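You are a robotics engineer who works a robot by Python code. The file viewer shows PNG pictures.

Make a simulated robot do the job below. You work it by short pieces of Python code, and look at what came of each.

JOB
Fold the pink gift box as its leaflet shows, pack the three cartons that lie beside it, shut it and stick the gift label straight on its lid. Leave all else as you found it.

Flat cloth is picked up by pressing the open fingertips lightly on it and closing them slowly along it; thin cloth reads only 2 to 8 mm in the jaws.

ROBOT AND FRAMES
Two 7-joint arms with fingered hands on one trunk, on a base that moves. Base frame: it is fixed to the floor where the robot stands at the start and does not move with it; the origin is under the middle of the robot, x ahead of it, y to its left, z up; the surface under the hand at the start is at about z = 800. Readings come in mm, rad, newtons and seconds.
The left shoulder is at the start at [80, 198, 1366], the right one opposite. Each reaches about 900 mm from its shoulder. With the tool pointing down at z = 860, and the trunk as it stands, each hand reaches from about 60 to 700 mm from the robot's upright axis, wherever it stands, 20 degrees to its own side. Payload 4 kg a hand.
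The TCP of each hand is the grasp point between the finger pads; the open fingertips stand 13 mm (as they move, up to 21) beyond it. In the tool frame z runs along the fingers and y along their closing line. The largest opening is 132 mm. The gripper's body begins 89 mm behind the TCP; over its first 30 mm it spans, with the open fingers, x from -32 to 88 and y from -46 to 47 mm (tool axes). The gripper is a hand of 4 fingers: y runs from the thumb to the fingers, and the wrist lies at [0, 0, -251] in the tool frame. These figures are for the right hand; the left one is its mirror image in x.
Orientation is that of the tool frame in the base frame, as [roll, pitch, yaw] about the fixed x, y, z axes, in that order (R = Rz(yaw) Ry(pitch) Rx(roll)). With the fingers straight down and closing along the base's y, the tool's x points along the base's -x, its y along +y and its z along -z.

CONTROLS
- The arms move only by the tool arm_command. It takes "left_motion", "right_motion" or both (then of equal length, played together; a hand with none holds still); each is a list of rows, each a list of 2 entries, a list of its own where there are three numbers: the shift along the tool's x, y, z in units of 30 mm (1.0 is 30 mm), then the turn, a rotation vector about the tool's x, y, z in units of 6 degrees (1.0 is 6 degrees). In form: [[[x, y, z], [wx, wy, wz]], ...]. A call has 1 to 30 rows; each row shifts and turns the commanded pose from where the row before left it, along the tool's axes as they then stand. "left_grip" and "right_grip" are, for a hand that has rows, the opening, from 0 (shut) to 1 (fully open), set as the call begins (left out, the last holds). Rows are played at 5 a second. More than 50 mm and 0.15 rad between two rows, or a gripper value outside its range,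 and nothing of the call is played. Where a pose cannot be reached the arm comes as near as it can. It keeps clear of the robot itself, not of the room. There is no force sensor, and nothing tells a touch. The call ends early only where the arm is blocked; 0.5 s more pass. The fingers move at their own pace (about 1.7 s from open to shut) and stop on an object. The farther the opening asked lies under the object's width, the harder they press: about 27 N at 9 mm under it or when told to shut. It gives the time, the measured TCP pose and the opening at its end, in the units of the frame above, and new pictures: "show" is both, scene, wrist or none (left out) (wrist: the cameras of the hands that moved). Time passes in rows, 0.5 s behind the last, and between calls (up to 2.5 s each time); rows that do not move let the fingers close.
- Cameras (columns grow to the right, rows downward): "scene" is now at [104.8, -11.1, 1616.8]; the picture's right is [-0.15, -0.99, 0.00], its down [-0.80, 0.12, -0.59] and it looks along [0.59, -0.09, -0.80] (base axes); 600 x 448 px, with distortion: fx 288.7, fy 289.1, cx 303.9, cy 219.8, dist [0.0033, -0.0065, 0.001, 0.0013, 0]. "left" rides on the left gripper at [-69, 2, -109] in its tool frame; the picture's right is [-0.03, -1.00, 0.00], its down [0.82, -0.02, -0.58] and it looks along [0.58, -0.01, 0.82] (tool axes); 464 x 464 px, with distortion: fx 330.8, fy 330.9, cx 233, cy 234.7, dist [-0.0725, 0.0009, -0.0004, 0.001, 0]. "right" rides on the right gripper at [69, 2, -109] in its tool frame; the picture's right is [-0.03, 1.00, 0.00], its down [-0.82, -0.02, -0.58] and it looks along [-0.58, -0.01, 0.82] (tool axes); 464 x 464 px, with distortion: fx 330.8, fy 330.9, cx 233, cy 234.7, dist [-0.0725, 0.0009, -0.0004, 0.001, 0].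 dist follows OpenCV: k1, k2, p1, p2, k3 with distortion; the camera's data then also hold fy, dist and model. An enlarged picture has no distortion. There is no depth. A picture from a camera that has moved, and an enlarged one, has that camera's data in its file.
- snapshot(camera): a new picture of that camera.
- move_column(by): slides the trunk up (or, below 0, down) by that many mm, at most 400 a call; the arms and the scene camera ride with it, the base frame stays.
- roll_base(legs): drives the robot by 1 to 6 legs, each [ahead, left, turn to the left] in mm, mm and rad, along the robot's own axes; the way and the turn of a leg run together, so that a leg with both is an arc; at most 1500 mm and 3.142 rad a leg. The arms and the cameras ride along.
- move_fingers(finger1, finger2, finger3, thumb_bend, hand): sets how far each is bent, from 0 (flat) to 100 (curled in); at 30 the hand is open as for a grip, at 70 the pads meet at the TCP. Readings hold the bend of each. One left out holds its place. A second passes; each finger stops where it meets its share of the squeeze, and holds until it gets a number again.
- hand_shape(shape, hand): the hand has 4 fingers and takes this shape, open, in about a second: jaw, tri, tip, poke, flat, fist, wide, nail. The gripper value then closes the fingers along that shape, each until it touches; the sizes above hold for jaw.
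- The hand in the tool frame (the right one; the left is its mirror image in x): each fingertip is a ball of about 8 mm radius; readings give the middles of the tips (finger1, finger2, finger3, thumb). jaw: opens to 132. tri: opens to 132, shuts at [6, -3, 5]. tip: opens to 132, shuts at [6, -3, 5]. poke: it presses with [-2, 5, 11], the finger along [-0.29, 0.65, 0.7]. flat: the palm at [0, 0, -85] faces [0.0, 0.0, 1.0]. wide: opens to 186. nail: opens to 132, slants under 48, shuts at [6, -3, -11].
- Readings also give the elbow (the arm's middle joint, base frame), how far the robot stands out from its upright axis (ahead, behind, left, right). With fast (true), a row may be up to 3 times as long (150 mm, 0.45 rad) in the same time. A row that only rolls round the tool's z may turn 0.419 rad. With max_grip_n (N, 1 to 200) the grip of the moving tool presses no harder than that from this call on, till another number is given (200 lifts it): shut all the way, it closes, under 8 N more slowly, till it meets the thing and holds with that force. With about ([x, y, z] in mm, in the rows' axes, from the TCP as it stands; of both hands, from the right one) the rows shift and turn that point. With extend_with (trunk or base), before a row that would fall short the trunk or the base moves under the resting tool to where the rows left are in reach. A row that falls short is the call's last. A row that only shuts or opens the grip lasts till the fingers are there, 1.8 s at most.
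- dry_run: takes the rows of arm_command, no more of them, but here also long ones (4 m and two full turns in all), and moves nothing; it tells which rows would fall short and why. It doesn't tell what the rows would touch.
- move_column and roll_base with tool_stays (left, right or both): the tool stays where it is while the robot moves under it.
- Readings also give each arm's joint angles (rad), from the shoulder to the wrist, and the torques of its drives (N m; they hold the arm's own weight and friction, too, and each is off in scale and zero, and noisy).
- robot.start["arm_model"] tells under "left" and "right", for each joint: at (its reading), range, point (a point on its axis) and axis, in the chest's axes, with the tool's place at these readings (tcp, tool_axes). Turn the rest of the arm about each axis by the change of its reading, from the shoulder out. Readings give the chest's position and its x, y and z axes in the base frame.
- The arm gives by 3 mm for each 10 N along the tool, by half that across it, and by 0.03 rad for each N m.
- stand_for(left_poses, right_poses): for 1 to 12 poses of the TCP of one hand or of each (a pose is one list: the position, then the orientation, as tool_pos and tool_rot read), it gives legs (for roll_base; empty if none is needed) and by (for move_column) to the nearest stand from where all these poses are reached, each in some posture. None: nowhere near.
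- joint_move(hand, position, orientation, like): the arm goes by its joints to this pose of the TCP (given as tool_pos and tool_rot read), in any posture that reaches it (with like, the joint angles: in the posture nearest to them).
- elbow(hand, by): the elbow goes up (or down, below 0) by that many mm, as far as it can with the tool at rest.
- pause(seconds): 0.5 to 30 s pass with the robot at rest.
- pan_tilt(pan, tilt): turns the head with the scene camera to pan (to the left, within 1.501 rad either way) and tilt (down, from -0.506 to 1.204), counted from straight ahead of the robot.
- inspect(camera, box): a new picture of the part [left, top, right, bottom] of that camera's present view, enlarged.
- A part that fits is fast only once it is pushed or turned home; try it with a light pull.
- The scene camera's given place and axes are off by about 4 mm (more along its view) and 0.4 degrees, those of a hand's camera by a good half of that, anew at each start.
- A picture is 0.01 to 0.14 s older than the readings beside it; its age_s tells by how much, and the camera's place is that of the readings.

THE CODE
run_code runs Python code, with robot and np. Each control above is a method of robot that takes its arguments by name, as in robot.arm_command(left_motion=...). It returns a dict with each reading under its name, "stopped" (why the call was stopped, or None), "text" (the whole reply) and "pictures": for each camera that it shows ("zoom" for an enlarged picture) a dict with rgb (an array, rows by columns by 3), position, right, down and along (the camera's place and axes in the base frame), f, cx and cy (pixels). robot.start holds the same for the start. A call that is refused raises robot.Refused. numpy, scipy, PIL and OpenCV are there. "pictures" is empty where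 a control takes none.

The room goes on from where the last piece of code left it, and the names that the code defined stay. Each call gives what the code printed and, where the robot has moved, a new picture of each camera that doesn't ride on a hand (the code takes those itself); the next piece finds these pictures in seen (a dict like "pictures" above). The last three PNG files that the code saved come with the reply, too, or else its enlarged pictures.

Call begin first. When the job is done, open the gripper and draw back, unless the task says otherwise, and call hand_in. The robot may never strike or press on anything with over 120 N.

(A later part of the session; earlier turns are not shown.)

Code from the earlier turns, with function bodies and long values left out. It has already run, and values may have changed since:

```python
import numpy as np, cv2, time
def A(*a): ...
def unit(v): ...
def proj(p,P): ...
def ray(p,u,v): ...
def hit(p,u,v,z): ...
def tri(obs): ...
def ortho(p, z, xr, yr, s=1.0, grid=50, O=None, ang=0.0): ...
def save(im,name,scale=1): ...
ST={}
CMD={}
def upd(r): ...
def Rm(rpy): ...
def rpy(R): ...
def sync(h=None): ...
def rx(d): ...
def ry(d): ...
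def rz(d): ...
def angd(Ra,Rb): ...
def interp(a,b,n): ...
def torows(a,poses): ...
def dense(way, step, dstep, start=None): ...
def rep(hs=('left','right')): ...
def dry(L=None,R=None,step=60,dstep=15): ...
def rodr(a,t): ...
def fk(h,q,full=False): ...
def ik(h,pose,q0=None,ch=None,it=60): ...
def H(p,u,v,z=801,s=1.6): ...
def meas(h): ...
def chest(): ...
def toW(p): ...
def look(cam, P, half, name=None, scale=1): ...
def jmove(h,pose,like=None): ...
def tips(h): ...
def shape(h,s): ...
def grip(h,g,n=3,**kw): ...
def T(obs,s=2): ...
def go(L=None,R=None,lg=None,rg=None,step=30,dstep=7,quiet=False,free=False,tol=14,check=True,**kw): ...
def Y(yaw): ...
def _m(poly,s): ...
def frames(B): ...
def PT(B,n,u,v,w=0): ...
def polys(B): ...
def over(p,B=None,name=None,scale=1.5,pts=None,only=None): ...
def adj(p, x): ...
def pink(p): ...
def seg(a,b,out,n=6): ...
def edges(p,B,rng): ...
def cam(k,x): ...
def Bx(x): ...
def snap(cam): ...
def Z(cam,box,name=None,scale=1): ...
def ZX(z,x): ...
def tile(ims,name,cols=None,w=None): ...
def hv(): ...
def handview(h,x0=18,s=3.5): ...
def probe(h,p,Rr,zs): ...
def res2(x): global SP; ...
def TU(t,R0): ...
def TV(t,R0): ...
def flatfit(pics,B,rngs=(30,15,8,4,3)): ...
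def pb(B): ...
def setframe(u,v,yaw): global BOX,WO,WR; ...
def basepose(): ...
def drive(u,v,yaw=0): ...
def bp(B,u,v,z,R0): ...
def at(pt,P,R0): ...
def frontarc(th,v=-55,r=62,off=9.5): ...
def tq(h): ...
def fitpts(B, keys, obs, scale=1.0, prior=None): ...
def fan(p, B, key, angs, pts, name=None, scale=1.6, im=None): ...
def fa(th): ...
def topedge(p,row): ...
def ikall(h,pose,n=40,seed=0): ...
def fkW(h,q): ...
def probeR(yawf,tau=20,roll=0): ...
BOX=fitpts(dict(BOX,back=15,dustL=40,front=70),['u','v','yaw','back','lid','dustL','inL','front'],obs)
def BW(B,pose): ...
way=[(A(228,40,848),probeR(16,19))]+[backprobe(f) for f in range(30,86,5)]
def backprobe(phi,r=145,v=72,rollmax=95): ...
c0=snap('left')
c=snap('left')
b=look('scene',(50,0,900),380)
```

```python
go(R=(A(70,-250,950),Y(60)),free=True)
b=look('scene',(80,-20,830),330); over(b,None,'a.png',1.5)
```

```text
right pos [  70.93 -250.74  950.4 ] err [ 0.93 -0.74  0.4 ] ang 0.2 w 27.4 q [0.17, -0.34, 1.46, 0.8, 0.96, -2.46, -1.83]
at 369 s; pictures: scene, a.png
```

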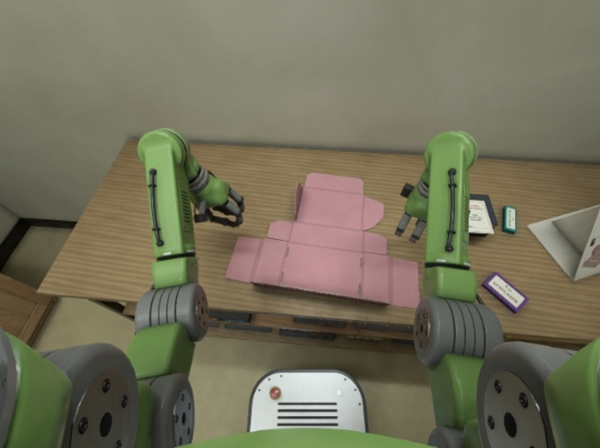

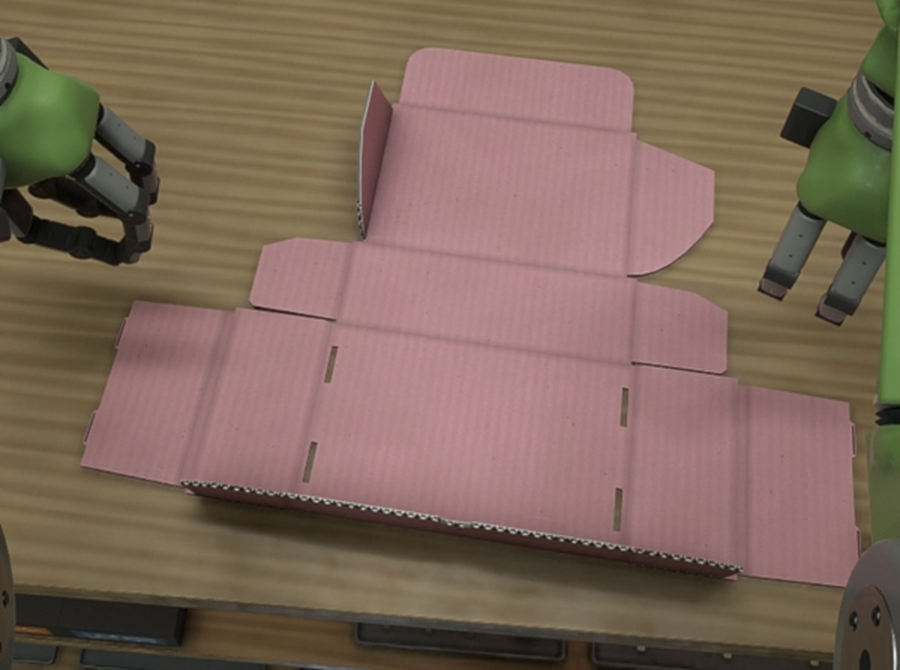

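```python
obs=[(b,'inL',(69,272.5),(135,301)),(b,'inL',(-69,272.5),(81,464)),(b,'inR',(69,-272.5),(849,403)),(b,'dustR',(266,-169.5),(714,171)),(b,'dustR',(216,-169.5),(713,222)),(b,'dustL',(266,169.5),(374,81)),(b,'dustL',(216,169.5),(362,132)),(b,'lid',(296,-103.5),(636,133)),(b,'floor',(40,109.5),(331,364)),(b,'floor',(-40,109.5),(310,462)),(b,'floor',(40,-109.5),(625,407)),(b,'floor',(-40,-109.5),(618,509)),(b,'feL',(-146,157),(218,484)),(b,'front',(-151,10),(439,518)),(b,'beL',(132.5,183.5),(264,246)),(b,'beR',(132.5,-183.5),(727,310))]
BOX=fitpts(dict(BOX,back=5,dustL=80,front=75),['u','v','yaw','back','lid','dustL','inL','front'],obs,1.5)
```

```text
{'u': 14.6, 'v': -32.9, 'yaw': -9.6, 'back': -3.1, 'lid': 4.6, 'dustL': 77.7, 'inL': -2.2, 'front': 76.7} res [-0.  -0.5 -0.7  1.1  1.  -0.  -0.6  0.1 -0.9 -0.5 -0.3 -0.3  0.3 -1.5 -0.2 -0.4  0.9 -1.2  0.4 -0.3 -0.  -0.9  0.1  0.6 -1.8 -0.6  1.   0.3  0.4  1.4  0.4
  2. ]
at 369 s; pictures: none, as the robot has not moved
```

```python
def wallpinch(B,z,tilt=12,v=0,h=48):
    u=-75-1-h*np.cos(np.radians(B['front'])); return BW(B,(A(u,v,z),TU(tilt,Y(90))))
go(L=(A(120,330,980),Y(180)),quiet=True)
go(R=[(A(20,-150,930),Y(75)),wallpinch(BOX,915)],rg=0.3,free=True)
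go(R=wallpinch(BOX,853),step=12); grip('right',0,8); print(ST['right_width'],ST['right_fingertips'])
B1=dict(BOX,u=25,v=75,yaw=-4.5)
go(R=wallpinch(B1,854),step=8)
grip('right',0.3,5); go(R=wallpinch(B1,930),step=20,quiet=True)
BOX=B1; setframe(25,75,-4.5); print(basepose())
go(R=(A(20,-200,950),Y(75)),quiet=True)
b=look('scene',(80,-20,830),380); over(b,BOX,'a.png',1.5)
```

```text
right pos [-71.2  -17.09 914.  ] err [ 0.01  1.3  -1.  ] ang 0.2 w 40.4 q [-0.7, -0.87, 1.27, 1.45, 0.56, -2.12, -1.59]
  right pos [-71.42 -17.05 852.3 ] err [-0.21  1.34 -0.7 ] ang 0.1 w 40.4 q [-0.69, -0.79, 1.1, 1.42, 0.47, -1.93, -1.68]
0.0 [[18.2, 5.8, 6.0], [-18.9, 5.7, 4.9], [-17.8, -5.7, 3.7], [18.8, -5.8, 4.8]]
  right pos [-63.17  82.08 853.4 ] err [-1.42  0.26 -0.6 ] ang 0.3 w 0.0 q [-0.88, -0.5, 1.07, 1.18, 0.49, -2.0, -1.54]
(np.float64(-435.96589940167485), np.float64(-93.04202457568262), np.float64(4.484868376131832))
at 386 s; pictures: scene, a.png
```

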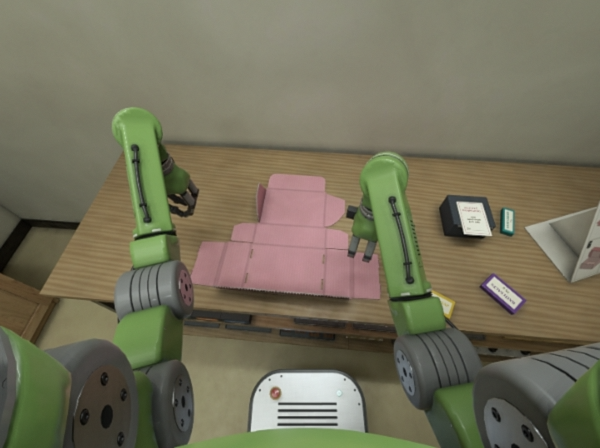

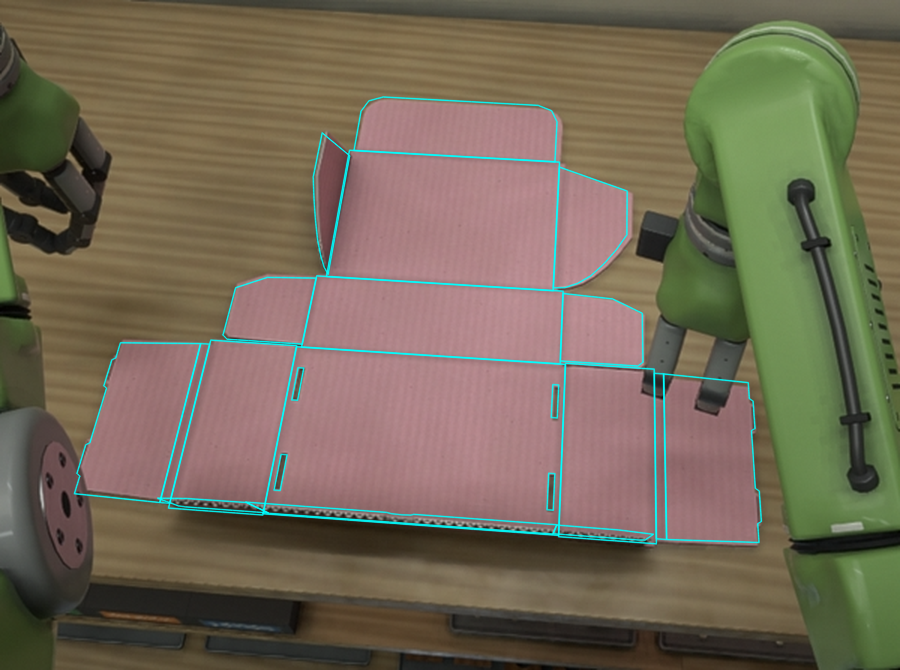

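```python
drive(-420,0,0)
go(L=(A(100,300,980),Y(180)),R=(A(40,-240,950),Y(30)),free=True,quiet=True)
b=look('scene',(80,0,830),330); BOX=flatfit([b],dict(BOX,back=0,lid=0),(5,3,3))
go(R=[BW(BOX,(A(15,-25,930),Y(0))),BW(BOX,(A(15,-25,825),Y(0)))],rg=0.85,free=True)
go(R=BW(BOX,(A(15,-25,808),Y(0))),step=5)
farpair=A(18,0,5)
def flapgrip(th,t,lift=0):
    B=dict(BOX,back=th,lid=min(12,th/2.5)); P=PT(B,'dustL',238,103.5+38,-1.2)+A(0,0,lift)
    return at(farpair,P,rz(BOX['yaw'])@TU(t,TV(-8,Y(180))))
go(L=[flapgrip(0,25,70)],lg=0.33,free=True)
c=snap('left'); tile([over(c,BOX),over(b,BOX)],'a.png',w=560)
print(dry(L=[flapgrip(0,25)]+[flapgrip(th,25+th*0.25) for th in range(10,76,10)]))
```

```text
stopped None
base [-418.4   -1.5   -0.1]
{'u': -0.9, 'v': -0.8, 'z': 802.2, 'yaw': -0.7, 'front': 76.7, 'back': 0.0, 'dustL': 77.7, 'lid': 0.0, 'inL': -2.2} [128]
  right pos [ 13.8  -26.38 825.  ] err [ 0.03 -0.4  -0.  ] ang 0.5 w 113.3 q [-0.46, -0.37, 1.17, 0.79, 0.63, -1.95, -0.47]
  right pos [ 14.71 -25.7  815.4 ] err [0.95 0.28 7.4 ] ang 0.4 w 110.8 q [-0.46, -0.35, 1.13, 0.78, 0.61, -1.9, -0.49]
  left pos [217.98 109.71 905.4 ] err [-1.94  0.55  0.25] ang 0.4 w 42.9 q [-0.11, 0.04, 0.73, 1.06, 0.6, -1.67, -0.99]
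every row is in reach
left fingertips at the last pose, as now bent (base frame): [[774.0, 357.0, 943.0], [798.0, 347.0, 968.0], [825.0, 399.0, 961.0], [801.0, 409.0, 937.0]]
at 399 s; pictures: scene, a.png
```

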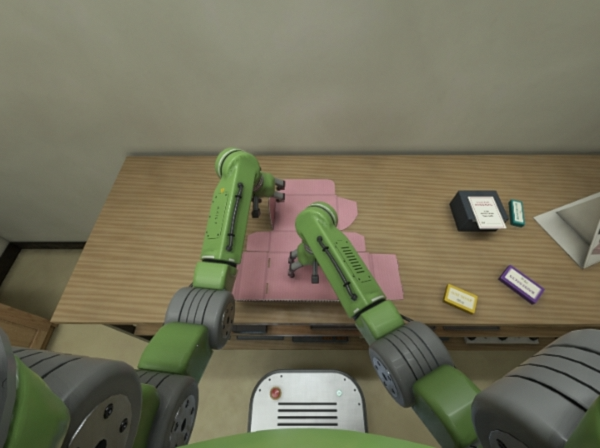

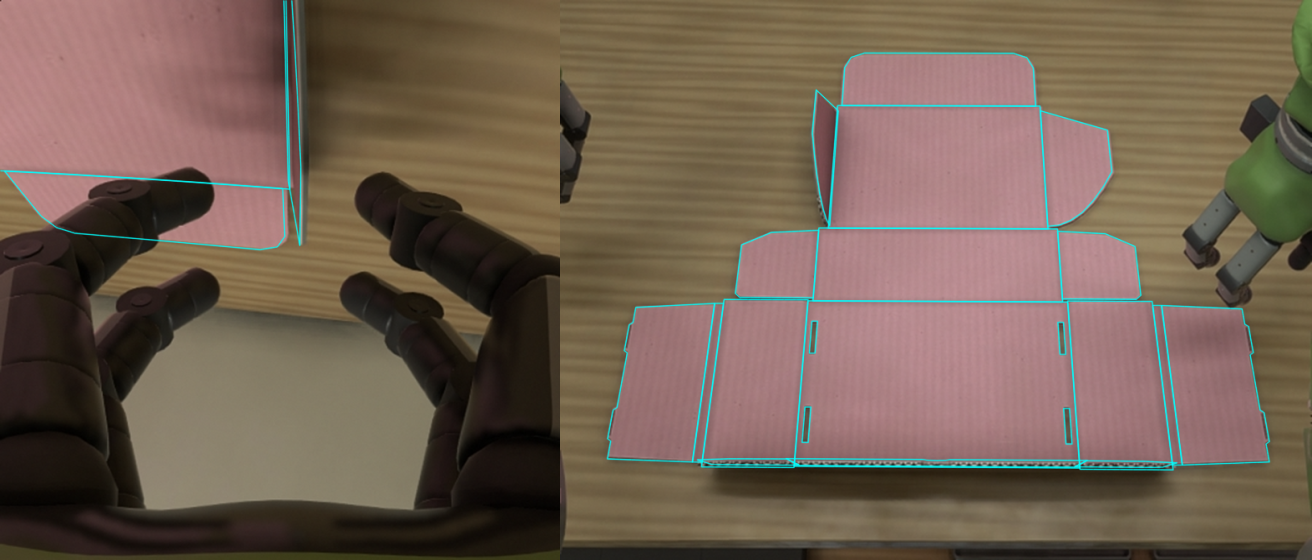

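```python
go(L=[flapgrip(0,25)],step=12)
r=upd(robot.move_fingers(finger2=80,finger3=80,hand='left')); upd(robot.pause(seconds=0.5)); print(ST['left_bend'],ST['left_fingertips'])
go(L=[flapgrip(th,25+th*0.25) for th in range(5,36,5)],step=10); print(ST['left_fingertips'])
c=snap('left'); b=look('scene',(80,0,860),330); B2=dict(BOX,back=35,lid=12)
tile([over(c,B2),over(b,B2)],'a.png',w=560)
```

```text
left pos [220.33 110.84 836.4 ] err [0.41 1.69 1.25] ang 0.3 w 42.9 q [-0.11, 0.1, 0.58, 0.98, 0.52, -1.43, -1.11]
[57.0, 72.0, 72.0, 57.0] [[-17.5, 29.0, 5.0], [17.7, 6.2, 0.0], [16.6, -7.1, 0.6], [-17.7, -29.7, 5.5]]
  left pos [151.99 110.46 929.4 ] err [-0.09  0.53  1.59] ang 0.3 w 44.2 q [-0.14, -0.33, 0.84, 1.43, 0.54, -1.6, -1.0]
[[-17.5, 29.0, 5.0], [17.7, 6.2, 0.0], [16.6, -7.1, 0.6], [-17.7, -29.7, 5.5]]
at 405 s; pictures: scene, a.png
```

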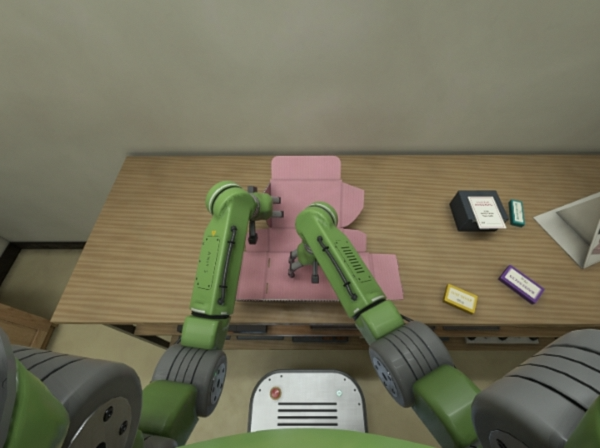

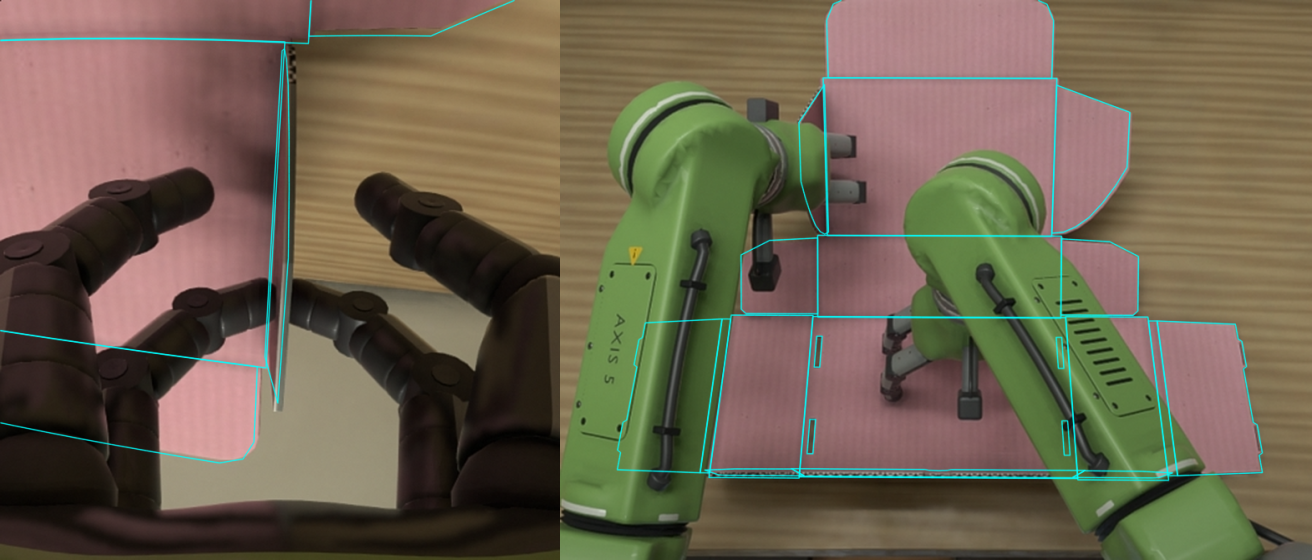

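```python
go(L=[flapgrip(th,25+th*0.25) for th in range(40,76,5)],step=10); print(ST['left_fingertips'])
c=snap('left'); b=look('scene',(80,0,900),330); B2=dict(BOX,back=75,lid=12)
tile([over(c,B2),over(b,B2)],'a.png',w=560)
```

```text
left pos [ 47.3  111.34 955.5 ] err [1.2  0.19 0.96] ang 0.3 w 44.2 q [-0.22, -0.78, 0.81, 1.91, 0.38, -1.37, -1.03]
[[-17.5, 29.0, 5.0], [17.7, 6.2, 0.0], [16.6, -7.1, 0.6], [-17.7, -29.7, 5.5]]
at 409 s; pictures: scene, a.png
```

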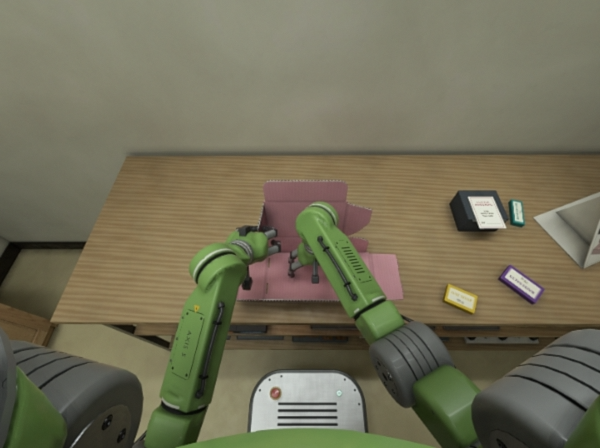

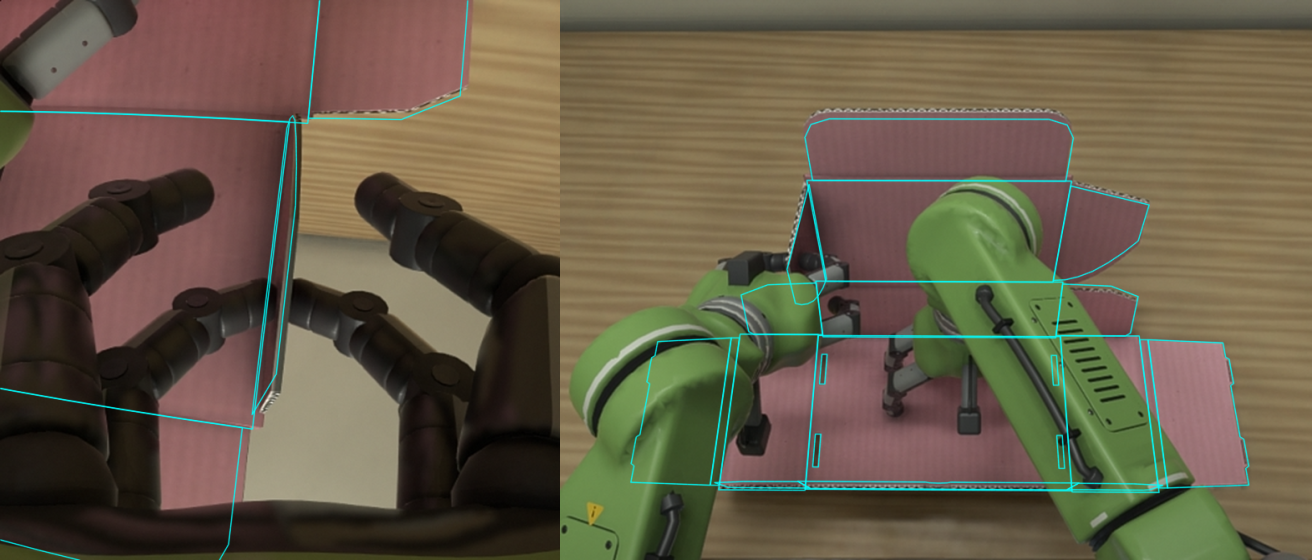

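```python
def flapgrip2(th,lid,t,back=0):
    B=dict(BOX,back=th,lid=lid); P=PT(B,'dustL',238,103.5+38,-1.2); R_=rz(BOX['yaw'])@TU(t,TV(-8,Y(180)))
    return at(farpair+A(0,0,back),P,R_)
go(L=[flapgrip2(65,8,42),flapgrip2(55,4,39),flapgrip2(47,1,36)],step=10)
grip('left',0.33,5)
go(L=[flapgrip2(47,1,36,55)],step=15,quiet=True)
go(L=[(A(110,260,990),TU(20,TV(-20,Y(180))))],lg=0,free=True)
b=look('scene',(80,0,900),330); B2=dict(BOX,back=45,lid=0)
over(b,B2,'a.png')
```

```text
left pos [139.99 109.85 941.4 ] err [-0.36 -0.22  1.74] ang 0.4 w 44.2 q [-0.15, -0.41, 0.87, 1.5, 0.52, -1.58, -1.01]
  left pos [110.16 260.2  989.4 ] err [ 0.16  0.2  -0.6 ] ang 0.5 w 0.1 q [0.39, -0.29, 1.18, 1.14, 1.29, -2.27, -1.04]
at 416 s; pictures: scene, a.png
```

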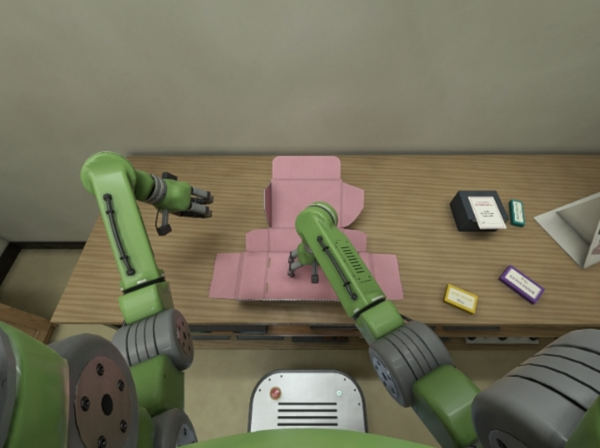

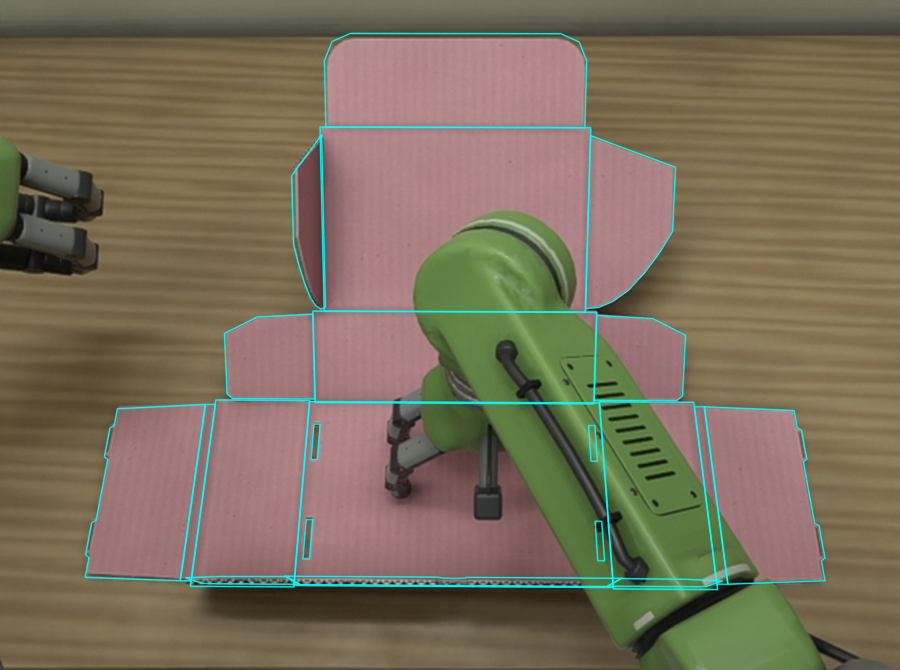

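```python
BOX.update(back=43,lid=0,inL=0)
go(R=[BW(BOX,(A(10,-25,900),Y(0))),BW(BOX,(A(0,-238,900),Y(90)))],rg=0.75,free=True)
go(R=BW(BOX,(A(0,-238,825),Y(90))),step=20,free=True)
go(R=BW(BOX,(A(0,-238,807),Y(90))),step=5)
go(L=[backprobe(35,160,200)],free=True)
print(dry(L=[backprobe(35,160,80)]+[backprobe(f,160-(f-35)*0.4,80) for f in range(45,131,10)]))
go(L=[backprobe(35,160,125)],step=15)
c=snap('left'); b=look('scene',(80,0,900),330)
tile([over(c,BOX),over(b,BOX)],'a.png',w=560)
```

```text
right pos [  -2.25 -240.16  901.6 ] err [ 1.42 -1.37  1.6 ] ang 0.3 w 98.2 q [0.12, -0.57, 1.2, 1.27, 0.94, -2.44, -2.31]
  right pos [  -2.33 -239.12  824.5 ] err [ 1.34 -0.32 -0.5 ] ang 0.2 w 98.2 q [0.12, -0.48, 0.94, 1.28, 0.75, -2.15, -2.5]
  right pos [  -3.3  -239.39  817.  ] err [ 0.37 -0.6  10.  ] ang 0.3 w 97.8 q [0.12, -0.46, 0.91, 1.26, 0.73, -2.12, -2.52]
  left pos [219.8  197.16 874.4 ] err [-1.93  0.5   2.11] ang 0.1 w 0.1 q [0.45, 0.77, 0.02, 0.21, 1.9, -1.71, -0.65]
every row is in reach
left fingertips at the last pose, as now bent (base frame): [[733.0, 359.0, 918.0], [767.0, 353.0, 925.0], [770.0, 356.0, 916.0], [735.0, 362.0, 910.0]]
  left pos [221.77 121.71 870.8 ] err [ 0.9   0.05 -1.49] ang 0.1 w 0.1 q [0.3, 0.43, 0.25, 0.5, 1.87, -1.58, -0.5]
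at 429 s; pictures: scene, a.png
```

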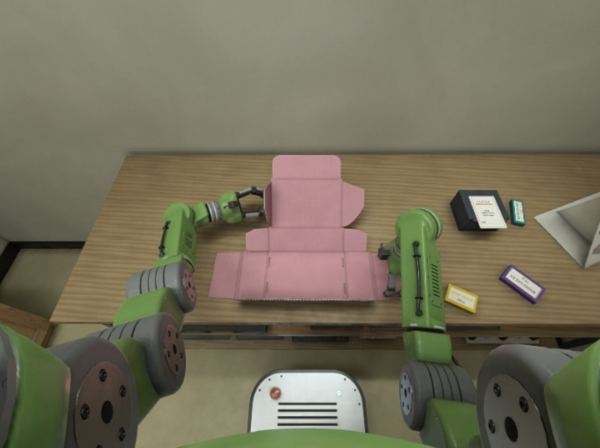

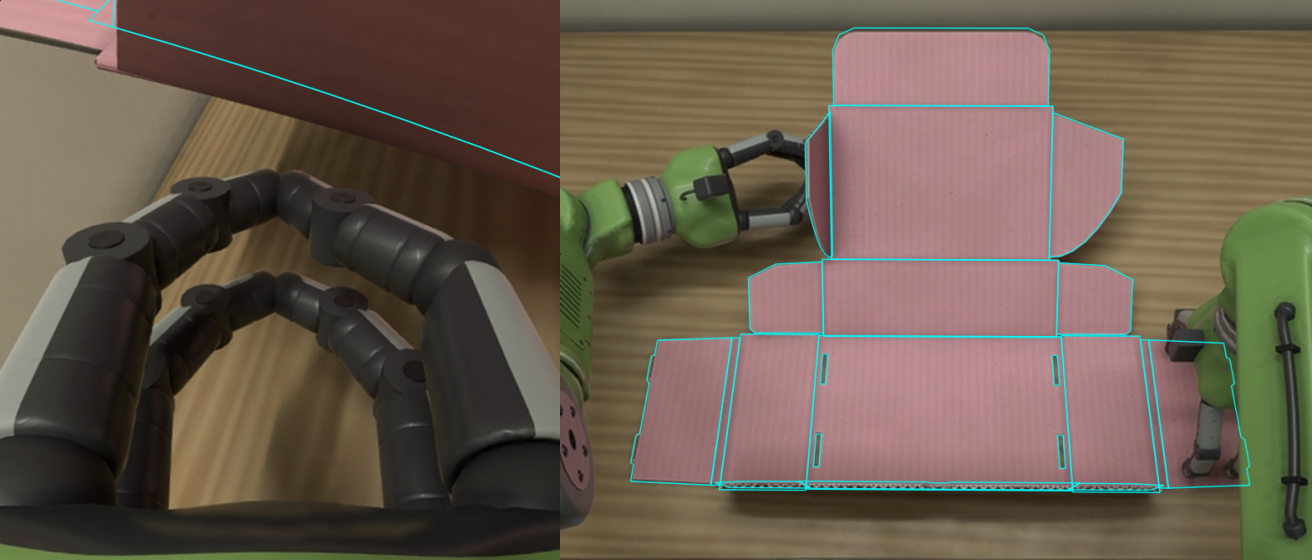

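```python
def bpb(f): return backprobe(f,160-(f-35)*0.4,78)
go(L=[backprobe(33,160,125),backprobe(33,160,78)],step=10)
go(L=[bpb(f) for f in range(38,69,5)],step=10)
c0=snap('left'); b0=look('scene',(50,0,900),330)
go(L=[bpb(f) for f in range(73,94,5)],step=10)
c=snap('left'); b=look('scene',(50,0,900),330); B2=dict(BOX,back=90,lid=12)
tile([over(b0,dict(BOX,back=65,lid=10)),over(c,B2),over(b,B2)],'a.png',w=450)
```

```text
left pos [223.65  74.57 867.2 ] err [ 0.92 -0.07  0.02] ang 0.2 w 0.1 q [0.21, 0.38, 0.27, 0.53, 1.86, -1.47, -0.47]
  left pos [155.54  74.7  928.5 ] err [ 2.43 -0.74  0.75] ang 0.2 w 0.1 q [0.26, -0.01, 0.5, 1.0, 1.86, -1.7, -0.78]
  left pos [ 95.27  75.64 938.8 ] err [ 2.52 -0.48 -0.12] ang 0.2 w 0.1 q [0.3, -0.17, 0.55, 1.22, 1.9, -1.89, -1.08]
at 436 s; pictures: scene, a.png
```

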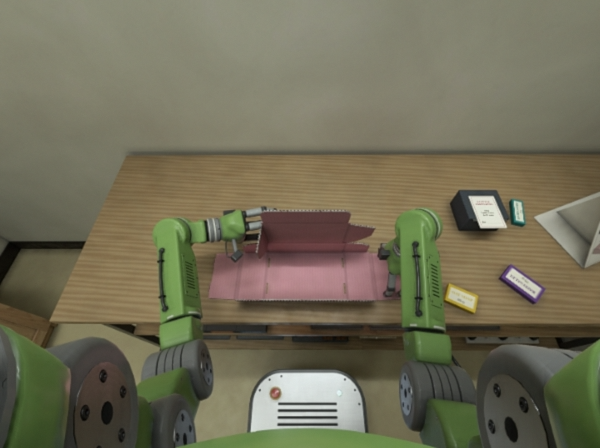

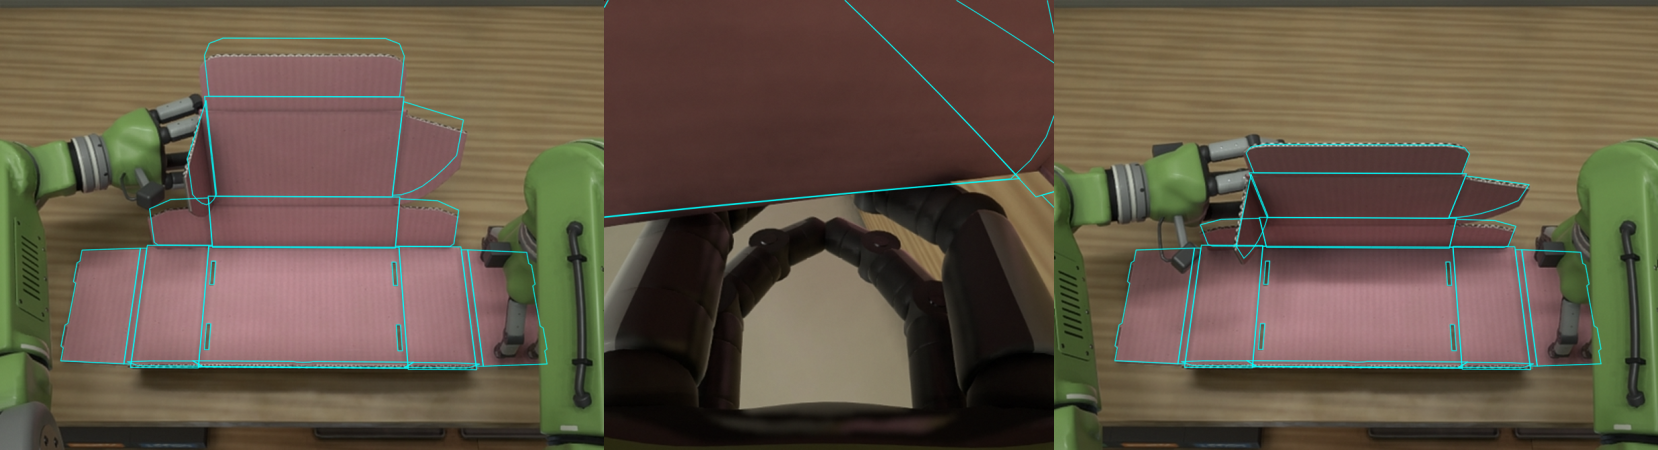

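```python
def bpb(f): return backprobe(f,160-(f-35)*0.4,78,125)
go(L=[bpb(f) for f in (98,103,108,113,118,122)],step=10)
upd(robot.pause(seconds=1.5))
c0=snap('right'); b0=look('scene',(30,0,900),280)
go(L=[bpb(f) for f in (110,98,86,76)],step=12)
c=snap('right'); b=look('scene',(30,0,900),280); B2=dict(BOX,back=88,lid=0)
tile([over(c0,dict(BOX,back=119,lid=14)),over(b,B2)],'a.png',w=600)
```

```text
left pos [ 31.57  75.46 921.  ] err [ 1.77 -1.38  0.58] ang 0.1 w 0.1 q [0.34, -0.3, 0.53, 1.38, 1.92, -2.06, -1.47]
  left pos [134.28  75.52 936.7 ] err [ 0.35 -0.13  2.41] ang 0.1 w 0.1 q [0.27, -0.06, 0.52, 1.08, 1.87, -1.76, -0.87]
at 443 s; pictures: scene, a.png
```

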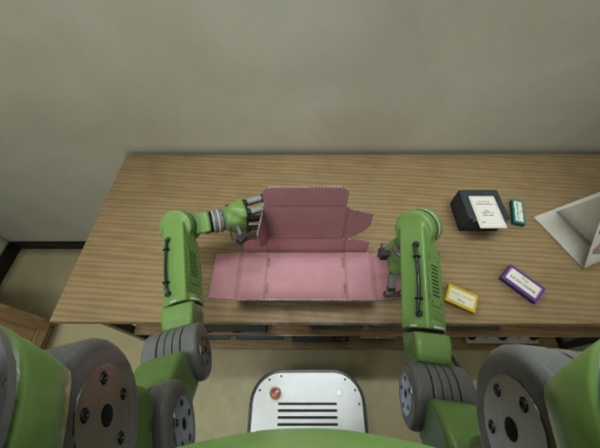

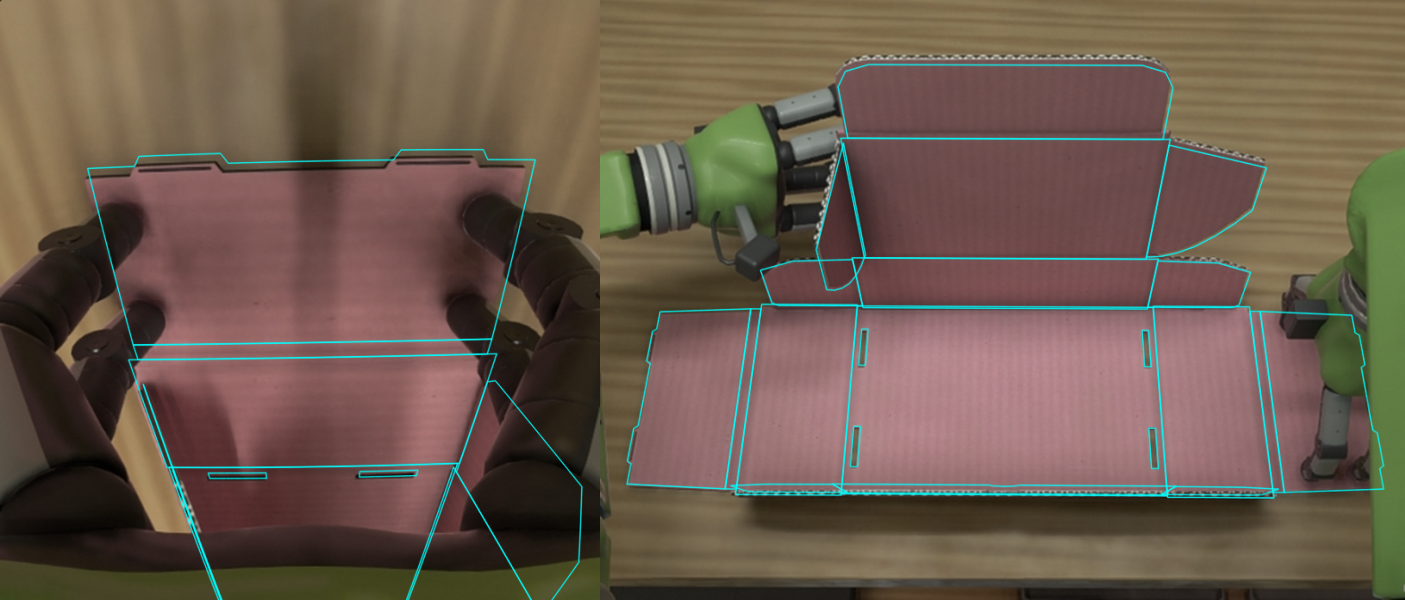

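```python
go(L=[bpb(f) for f in (88,100,110,118,123,126)],step=10)
upd(robot.pause(seconds=1.5))
go(L=[bpb(f) for f in (112,98,86,78)],step=12,quiet=True)
go(L=[backprobe(78,143,200)],step=20,quiet=True)
c=snap('left'); b=look('scene',(30,0,900),280); BOX.update(back=90,lid=0)
tile([over(c,BOX),over(b,BOX)],'a.png',w=600)
```

```text
left pos [ 23.45  75.08 917.  ] err [ 0.93 -1.85  1.31] ang 0.3 w 0.1 q [0.34, -0.31, 0.52, 1.39, 1.92, -2.08, -1.51]
at 453 s; pictures: scene, a.png
```

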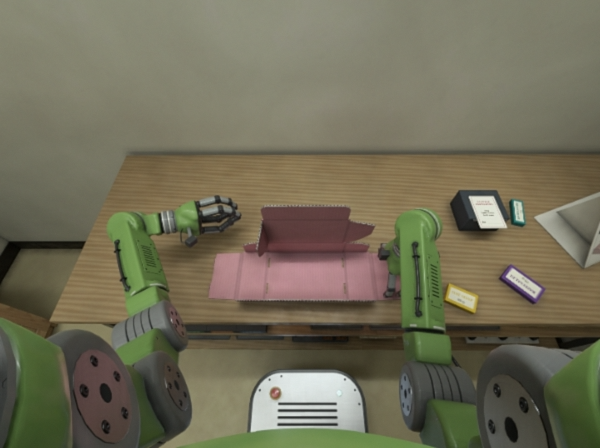

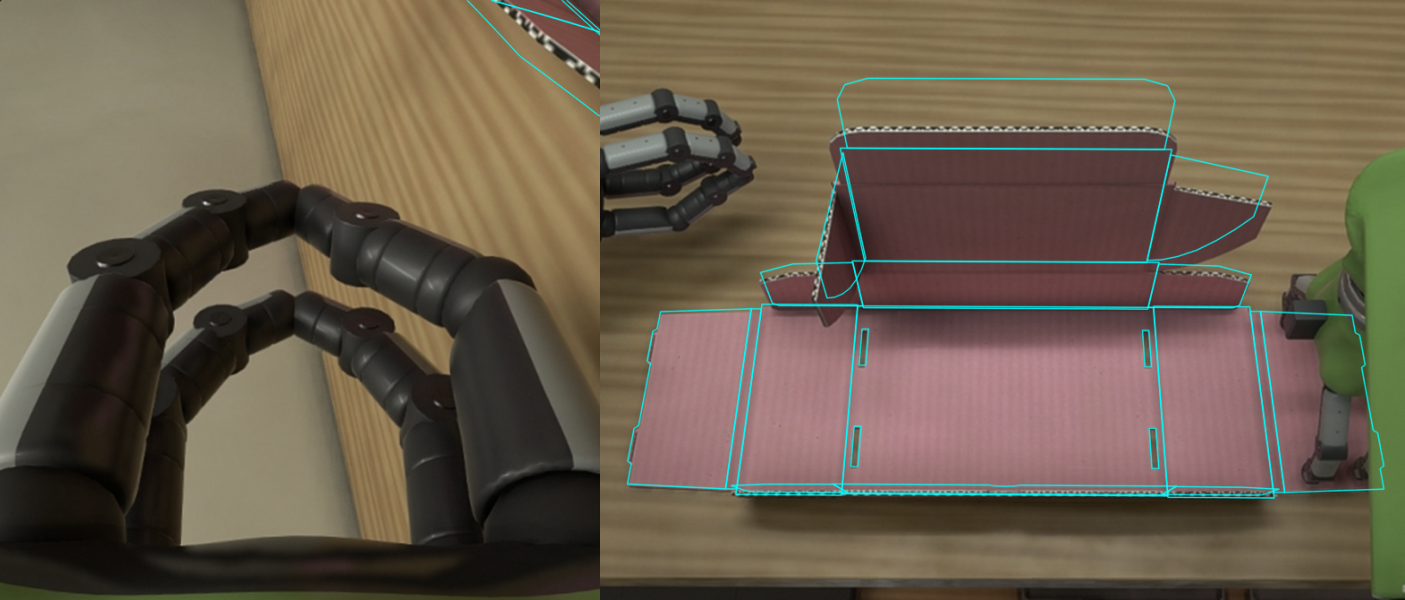

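```python
s2_=600/b['rgb'].shape[0]
obs=[(b,'tuck',(366,0),(405,132),s2_),(b,'lid',(296,-103.5),(574,185),s2_),(b,'dustR',(266,-169.5),(670,207),s2_),(b,'beR',(146,-157),(624,276),s2_),(b,'beL',(146,157),(192,276),s2_),(b,'back',(151,-112.5),(559,272),s2_),(b,'dustL',(266,169.5),(218,301),s2_)]
BOX=fitpts(BOX,['back','lid','dustL'],obs)
def onpanel(B,n,pt,z,x,toolpt=(0,0,5)):
    Rr,t=frames(B)[n]; R_=ZX(Rr@np.array(z,float),Rr@np.array(x,float)); return at(toolpt,Rr@np.array(pt,float)+t,R_)
def fg(B,a,back=0):
    a=np.radians(a); return onpanel(B,'dustL',(151+92,103.5+40,-1.2),(-np.sin(a),-np.cos(a),0),(np.cos(a),-np.sin(a),0),(0,0,5+back))
B0=dict(BOX)
pre=fg(B0,38,70); print(pre[0],pre[1][:,2])
way1=[(A(60,260,990),TU(35,TV(-30,Y(180)))),(pre[0]+A(0,70,10),pre[1]),pre]
arc=[fg(dict(B0,back=np.interp(l,[-60,-20,0],[92,92,B0['back']]),lid=l),38) for l in range(0,-61,-10)]
print(dry(L=way1+arc))
```

```text
{'back': 97.0, 'lid': 0.0, 'dustL': 79.7} res [ 0.3 -0.9  0.4  1.1  1.6  0.4 -3.3  0.  -0.4 -1.5  0.4  0.9  0.  -0.2]
[ -47.31  121.11 1001.92] [ 0.84 -0.15 -0.52]
left hand would fall short: row 7, 8, 9, 10, 11, 12, 13 (row 7: the arm would meet the robot's body; short by 4.0 mm and 0.017 rad; another posture of the arm reaches the last pose; with extend_with the robot looks for a place from which the rows are in reach)
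left fingertips at the last pose, as now bent (base frame): [[842.0, 354.0, 962.0], [874.0, 336.0, 960.0], [878.0, 345.0, 959.0], [847.0, 362.0, 962.0]]
at 453 s; pictures: scene
```

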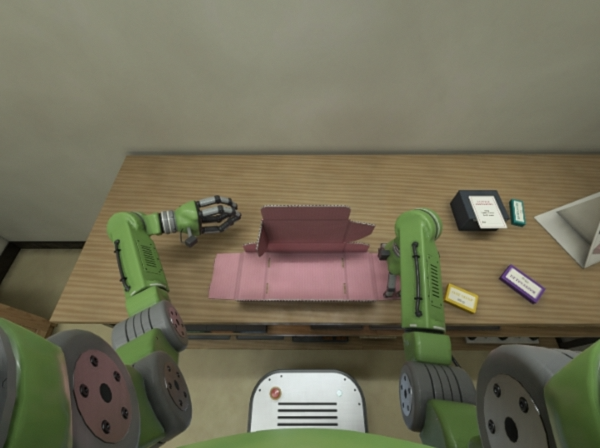

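```python
aa=52
g0=fg(B0,aa); pre=(g0[0]+A(-15,3,75),g0[1]); print(g0[0],g0[1][:,2])
way1=[(A(80,250,1020),TU(35,TV(-25,Y(180)))),(pre[0]+A(0,90,0),pre[1]),pre]
def Bl(l): return dict(B0,back=np.interp(l,[-60,-20,0],[93,93,B0['back']]),lid=l)
arc=[fg(Bl(l),aa) for l in range(0,-46,-5)]
t=dry(L=way1+arc); print(t)
if 'short' not in t:
    go(L=way1,lg=0.3,free=True)
    c=snap('left'); over(c,BOX,'a.png',1.3)
```

```text
[ 12.42 110.43 966.7 ] [ 0.7  -0.12 -0.71]
every row is in reach
left fingertips at the last pose, as now bent (base frame): [[818.0, 364.0, 974.0], [849.0, 346.0, 973.0], [854.0, 354.0, 972.0], [823.0, 372.0, 975.0]]
  left pos [  -0.93  111.94 1042.7 ] err [ 1.66 -1.49  1.  ] ang 0.3 w 37.7 q [-0.32, -0.7, 0.62, 2.34, 0.45, -1.8, -0.91]
at 457 s; pictures: scene, a.png
```

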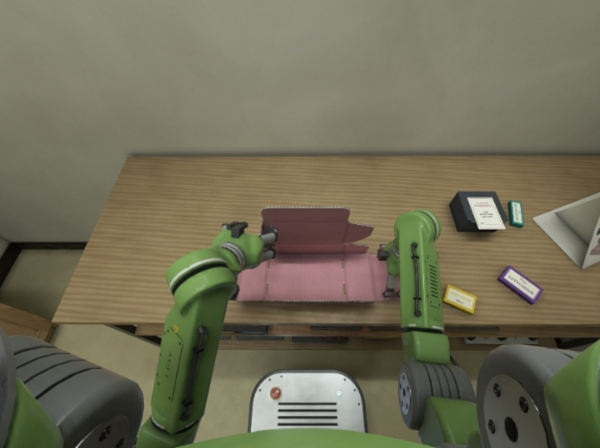

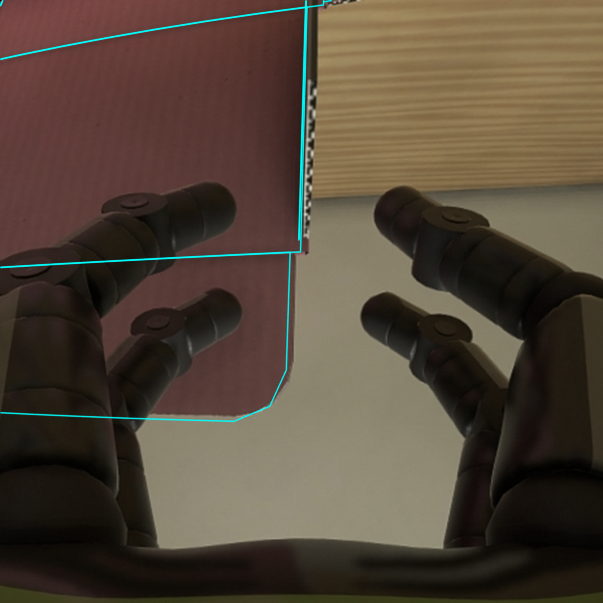

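```python
go(L=g0,step=12); grip('left',0,8); print(ST['left_fingertips'])
go(L=arc[1:],step=8,dstep=3); print(ST['left_fingertips'])
c=snap('left'); b=look('scene',(80,0,900),280)
tile([over(c,Bl(-45)),over(b,Bl(-45))],'a.png',w=560)
```

```text
left pos [ 14.5  110.66 969.1 ] err [2.08 0.23 2.4 ] ang 0.3 w 38.1 q [-0.31, -0.66, 0.45, 2.23, 0.31, -1.47, -1.03]
[[-18.4, 8.2, 5.0], [17.9, 6.2, 4.6], [18.0, -5.7, 4.3], [-18.4, -4.2, 5.5]]
  left pos [107.87 109.33 978.6 ] err [ 3.81 -0.05  1.89] ang 0.8 w 0.2 q [-0.13, 0.01, 1.11, 0.83, 1.24, -2.66, -0.42]
[[-18.4, 8.2, 5.0], [18.2, 5.3, 3.9], [17.4, -7.5, 3.9], [-18.4, -4.2, 5.5]]
at 467 s; pictures: scene, a.png
```

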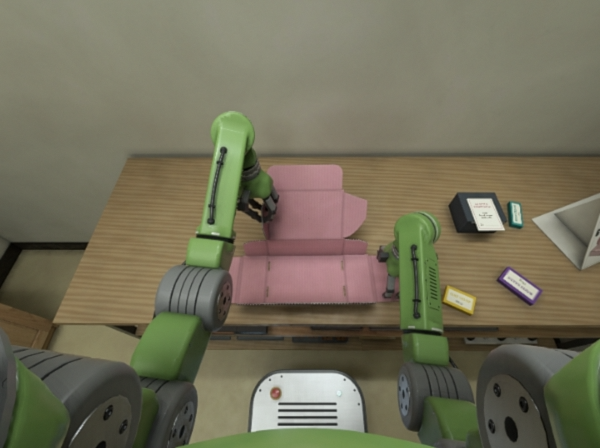

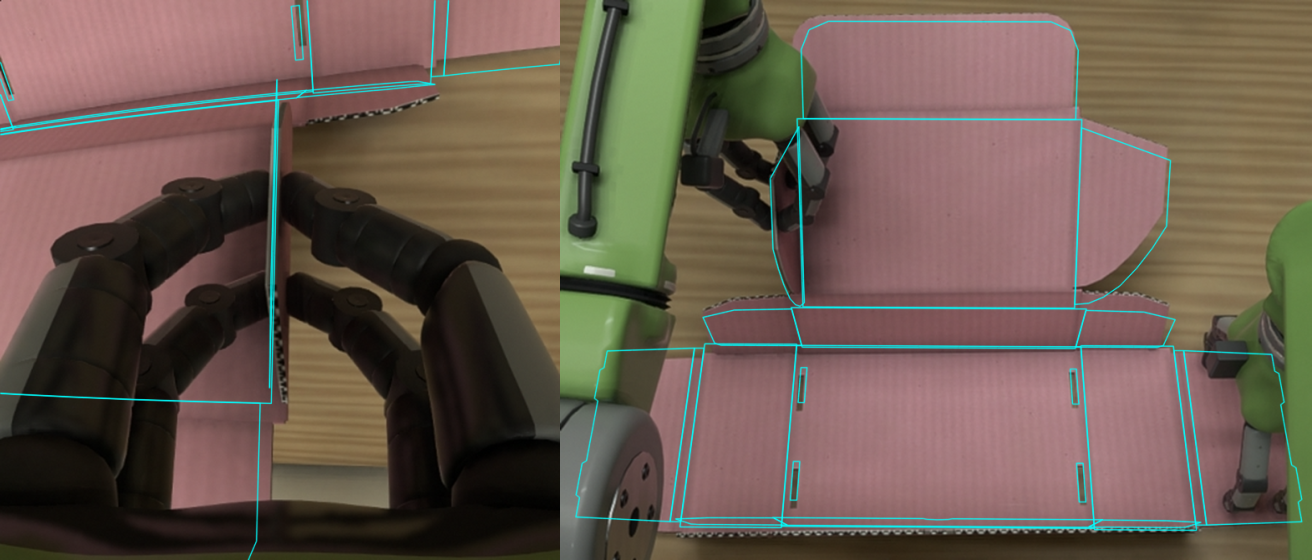

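```python
s3=560/b['rgb'].shape[0]; s4=560/464
obs=[(b,'floor',(40,109.5),(242,391),s3),(b,'floor',(-40,109.5),(235,490),s3),(b,'floor',(40,-109.5),(515,390),s3),(b,'floor',(-40,-109.5),(521,488),s3),(b,'lid',(296,-103.5),(519,108),s3),(b,'dustR',(266,-169.5),(607,153),s3),(b,'beR',(146,-157),(578,298),s3),(b,'beR',(132.5,-183.5),(608,309),s3),(b,'beL',(132.5,183.5),(144,309),s3),(c,'lid',(296,103.5),(286,420),s4),(c,'beL',(132.5,183.5),(436,95),s4),(c,'floor',(55,112),(304,47),s4)]
B2=fitpts(dict(BOX,back=82,lid=-30),['u','v','yaw','back','lid'],obs)
Rr,t=frames(B2)['dustL']; print((tips('left')-t)@Rr)
```

```text
{'u': -6.7, 'v': 0.2, 'yaw': -0.2, 'back': 80.1, 'lid': -31.7} res [-1.7  0.4 -1.6 -1.1 -2.   0.7 -0.7  0.  -1.9 -0.8 -1.9 -4.9  1.   0.5  2.3  0.2 -2.1  1.2 -5.1 -1.2  0.7 -0.1  0.1  0. ]
[[229.69 163.69   9.89]
 [253.25 135.64   7.18]
 [252.82 136.23  -5.63]
 [229.36 163.35  -2.52]]
at 467 s; pictures: none, as the robot has not moved
```

```python
BOX=B2
go(R=(CMD['right'][0]+A(0,0,-2.5),CMD['right'][1]),quiet=True)
upd(robot.move_fingers(finger1=55,thumb_bend=55,hand='left')); print(ST['left_fingertips'])
Rl=CMD['left'][1]; tp=np.mean(np.array(ST['left_fingertips'])[1:3],0)
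Rr,t=frames(BOX)['dustL']; pl=(CMD['left'][0]+Rl@tp-t)@Rr; print(pl)
def piv(th,l,tl=0): return at(tp,PT(dict(BOX,back=th,lid=l),'dustL',*pl),TU(tl,Rl))
go(L=[piv(80,-40),piv(80,-50,3),piv(82,-60,6),piv(84,-70,9)],step=6)
c=snap('left'); b=look('scene',(80,0,900),280); B3=dict(BOX,back=84,lid=-70)
tile([over(c,B3),over(b,B3)],'a.png',w=560)
```

```text
[[-17.8, 29.6, 5.3], [18.2, 5.3, 3.9], [17.4, -7.5, 3.9], [-18.3, -29.9, 5.8]]
[248.88 137.41   1.08]
  left pos [148.82 111.69 943.1 ] err [3.47 2.43 7.62] ang 0.4 w 44.2 q [-0.13, 0.09, 0.83, 0.99, 0.94, -2.3, -0.73]
at 472 s; pictures: scene, a.png
```

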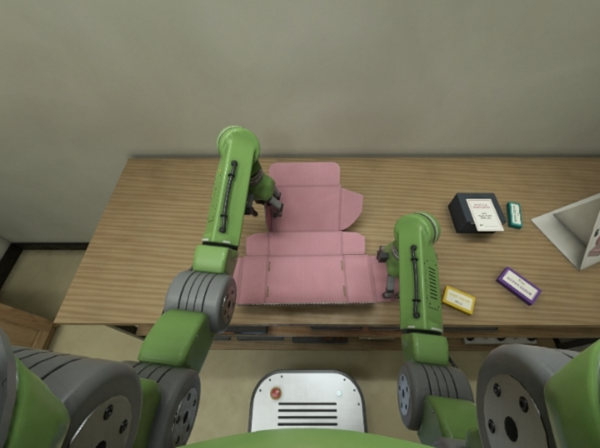

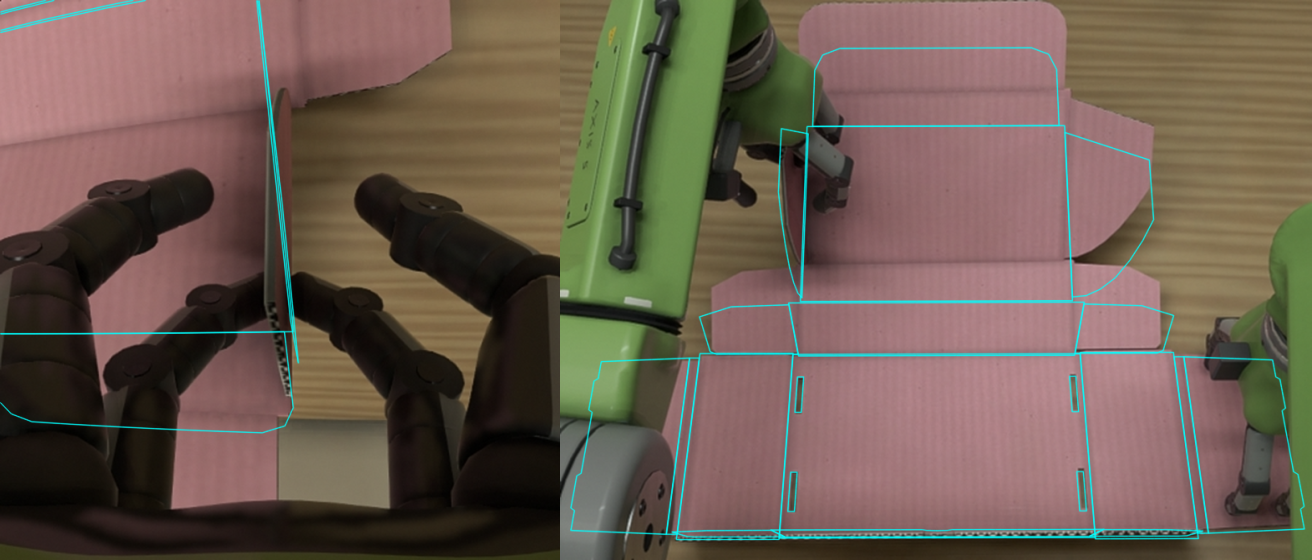

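```python
obs=[(b,'floor',(40,109.5),(239,395),s3),(b,'floor',(-40,109.5),(231,492),s3),(b,'floor',(40,-109.5),(515,393),s3),(b,'floor',(-40,-109.5),(521,491),s3),(b,'lid',(296,-103.5),(509,90),s3),(b,'dustR',(266,-169.5),(593,128),s3),(b,'beR',(146,-157),(570,266),s3),(b,'beR',(132.5,-183.5),(599,281),s3),(b,'beL',(132.5,183.5),(153,285),s3),(c,'lid',(296,103.5),(281,413),s4),(c,'beL',(132.5,183.5),(450,47),s4)]
BOX=fitpts(dict(BOX,back=35,lid=20),['u','v','yaw','back','lid'],obs)
Rr,t=frames(BOX)['dustL']; pl=(np.mean(tips('left')[1:3],0)-t)@Rr; print(pl)
go(L=[piv(BOX['back'],BOX['lid'],9),piv(48,10,14),piv(60,0,20)],step=6)
grip('left',0.33,5)
p_,R_=CMD['left']; go(L=[(p_-R_[:,2]*60,R_)],step=15,quiet=True)
go(L=[(A(110,260,990),TU(20,TV(-20,Y(180))))],lg=0,free=True,quiet=True)
b=look('scene',(80,0,900),280); over(b,dict(BOX,back=60,lid=0),'a.png')
```

```text
{'u': -7.9, 'v': -0.8, 'yaw': 0.3, 'back': 31.7, 'lid': 25.5} res [ 0.4  0.6  2.   1.4 -0.6  0.1  1.3 -0.   1.   0.6  0.8 -0.7 -1.6  0.2  1.4  1.2 -1.8  1.4  0.7  0.5  1.1  2.1]
[254.15 128.22  -2.86]
  left pos [117.5  110.52 968.3 ] err [ 0.25 -1.11  1.15] ang 0.4 w 44.2 q [-0.15, -0.19, 0.94, 1.31, 0.87, -2.24, -0.76]
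at 479 s; pictures: scene, a.png
```

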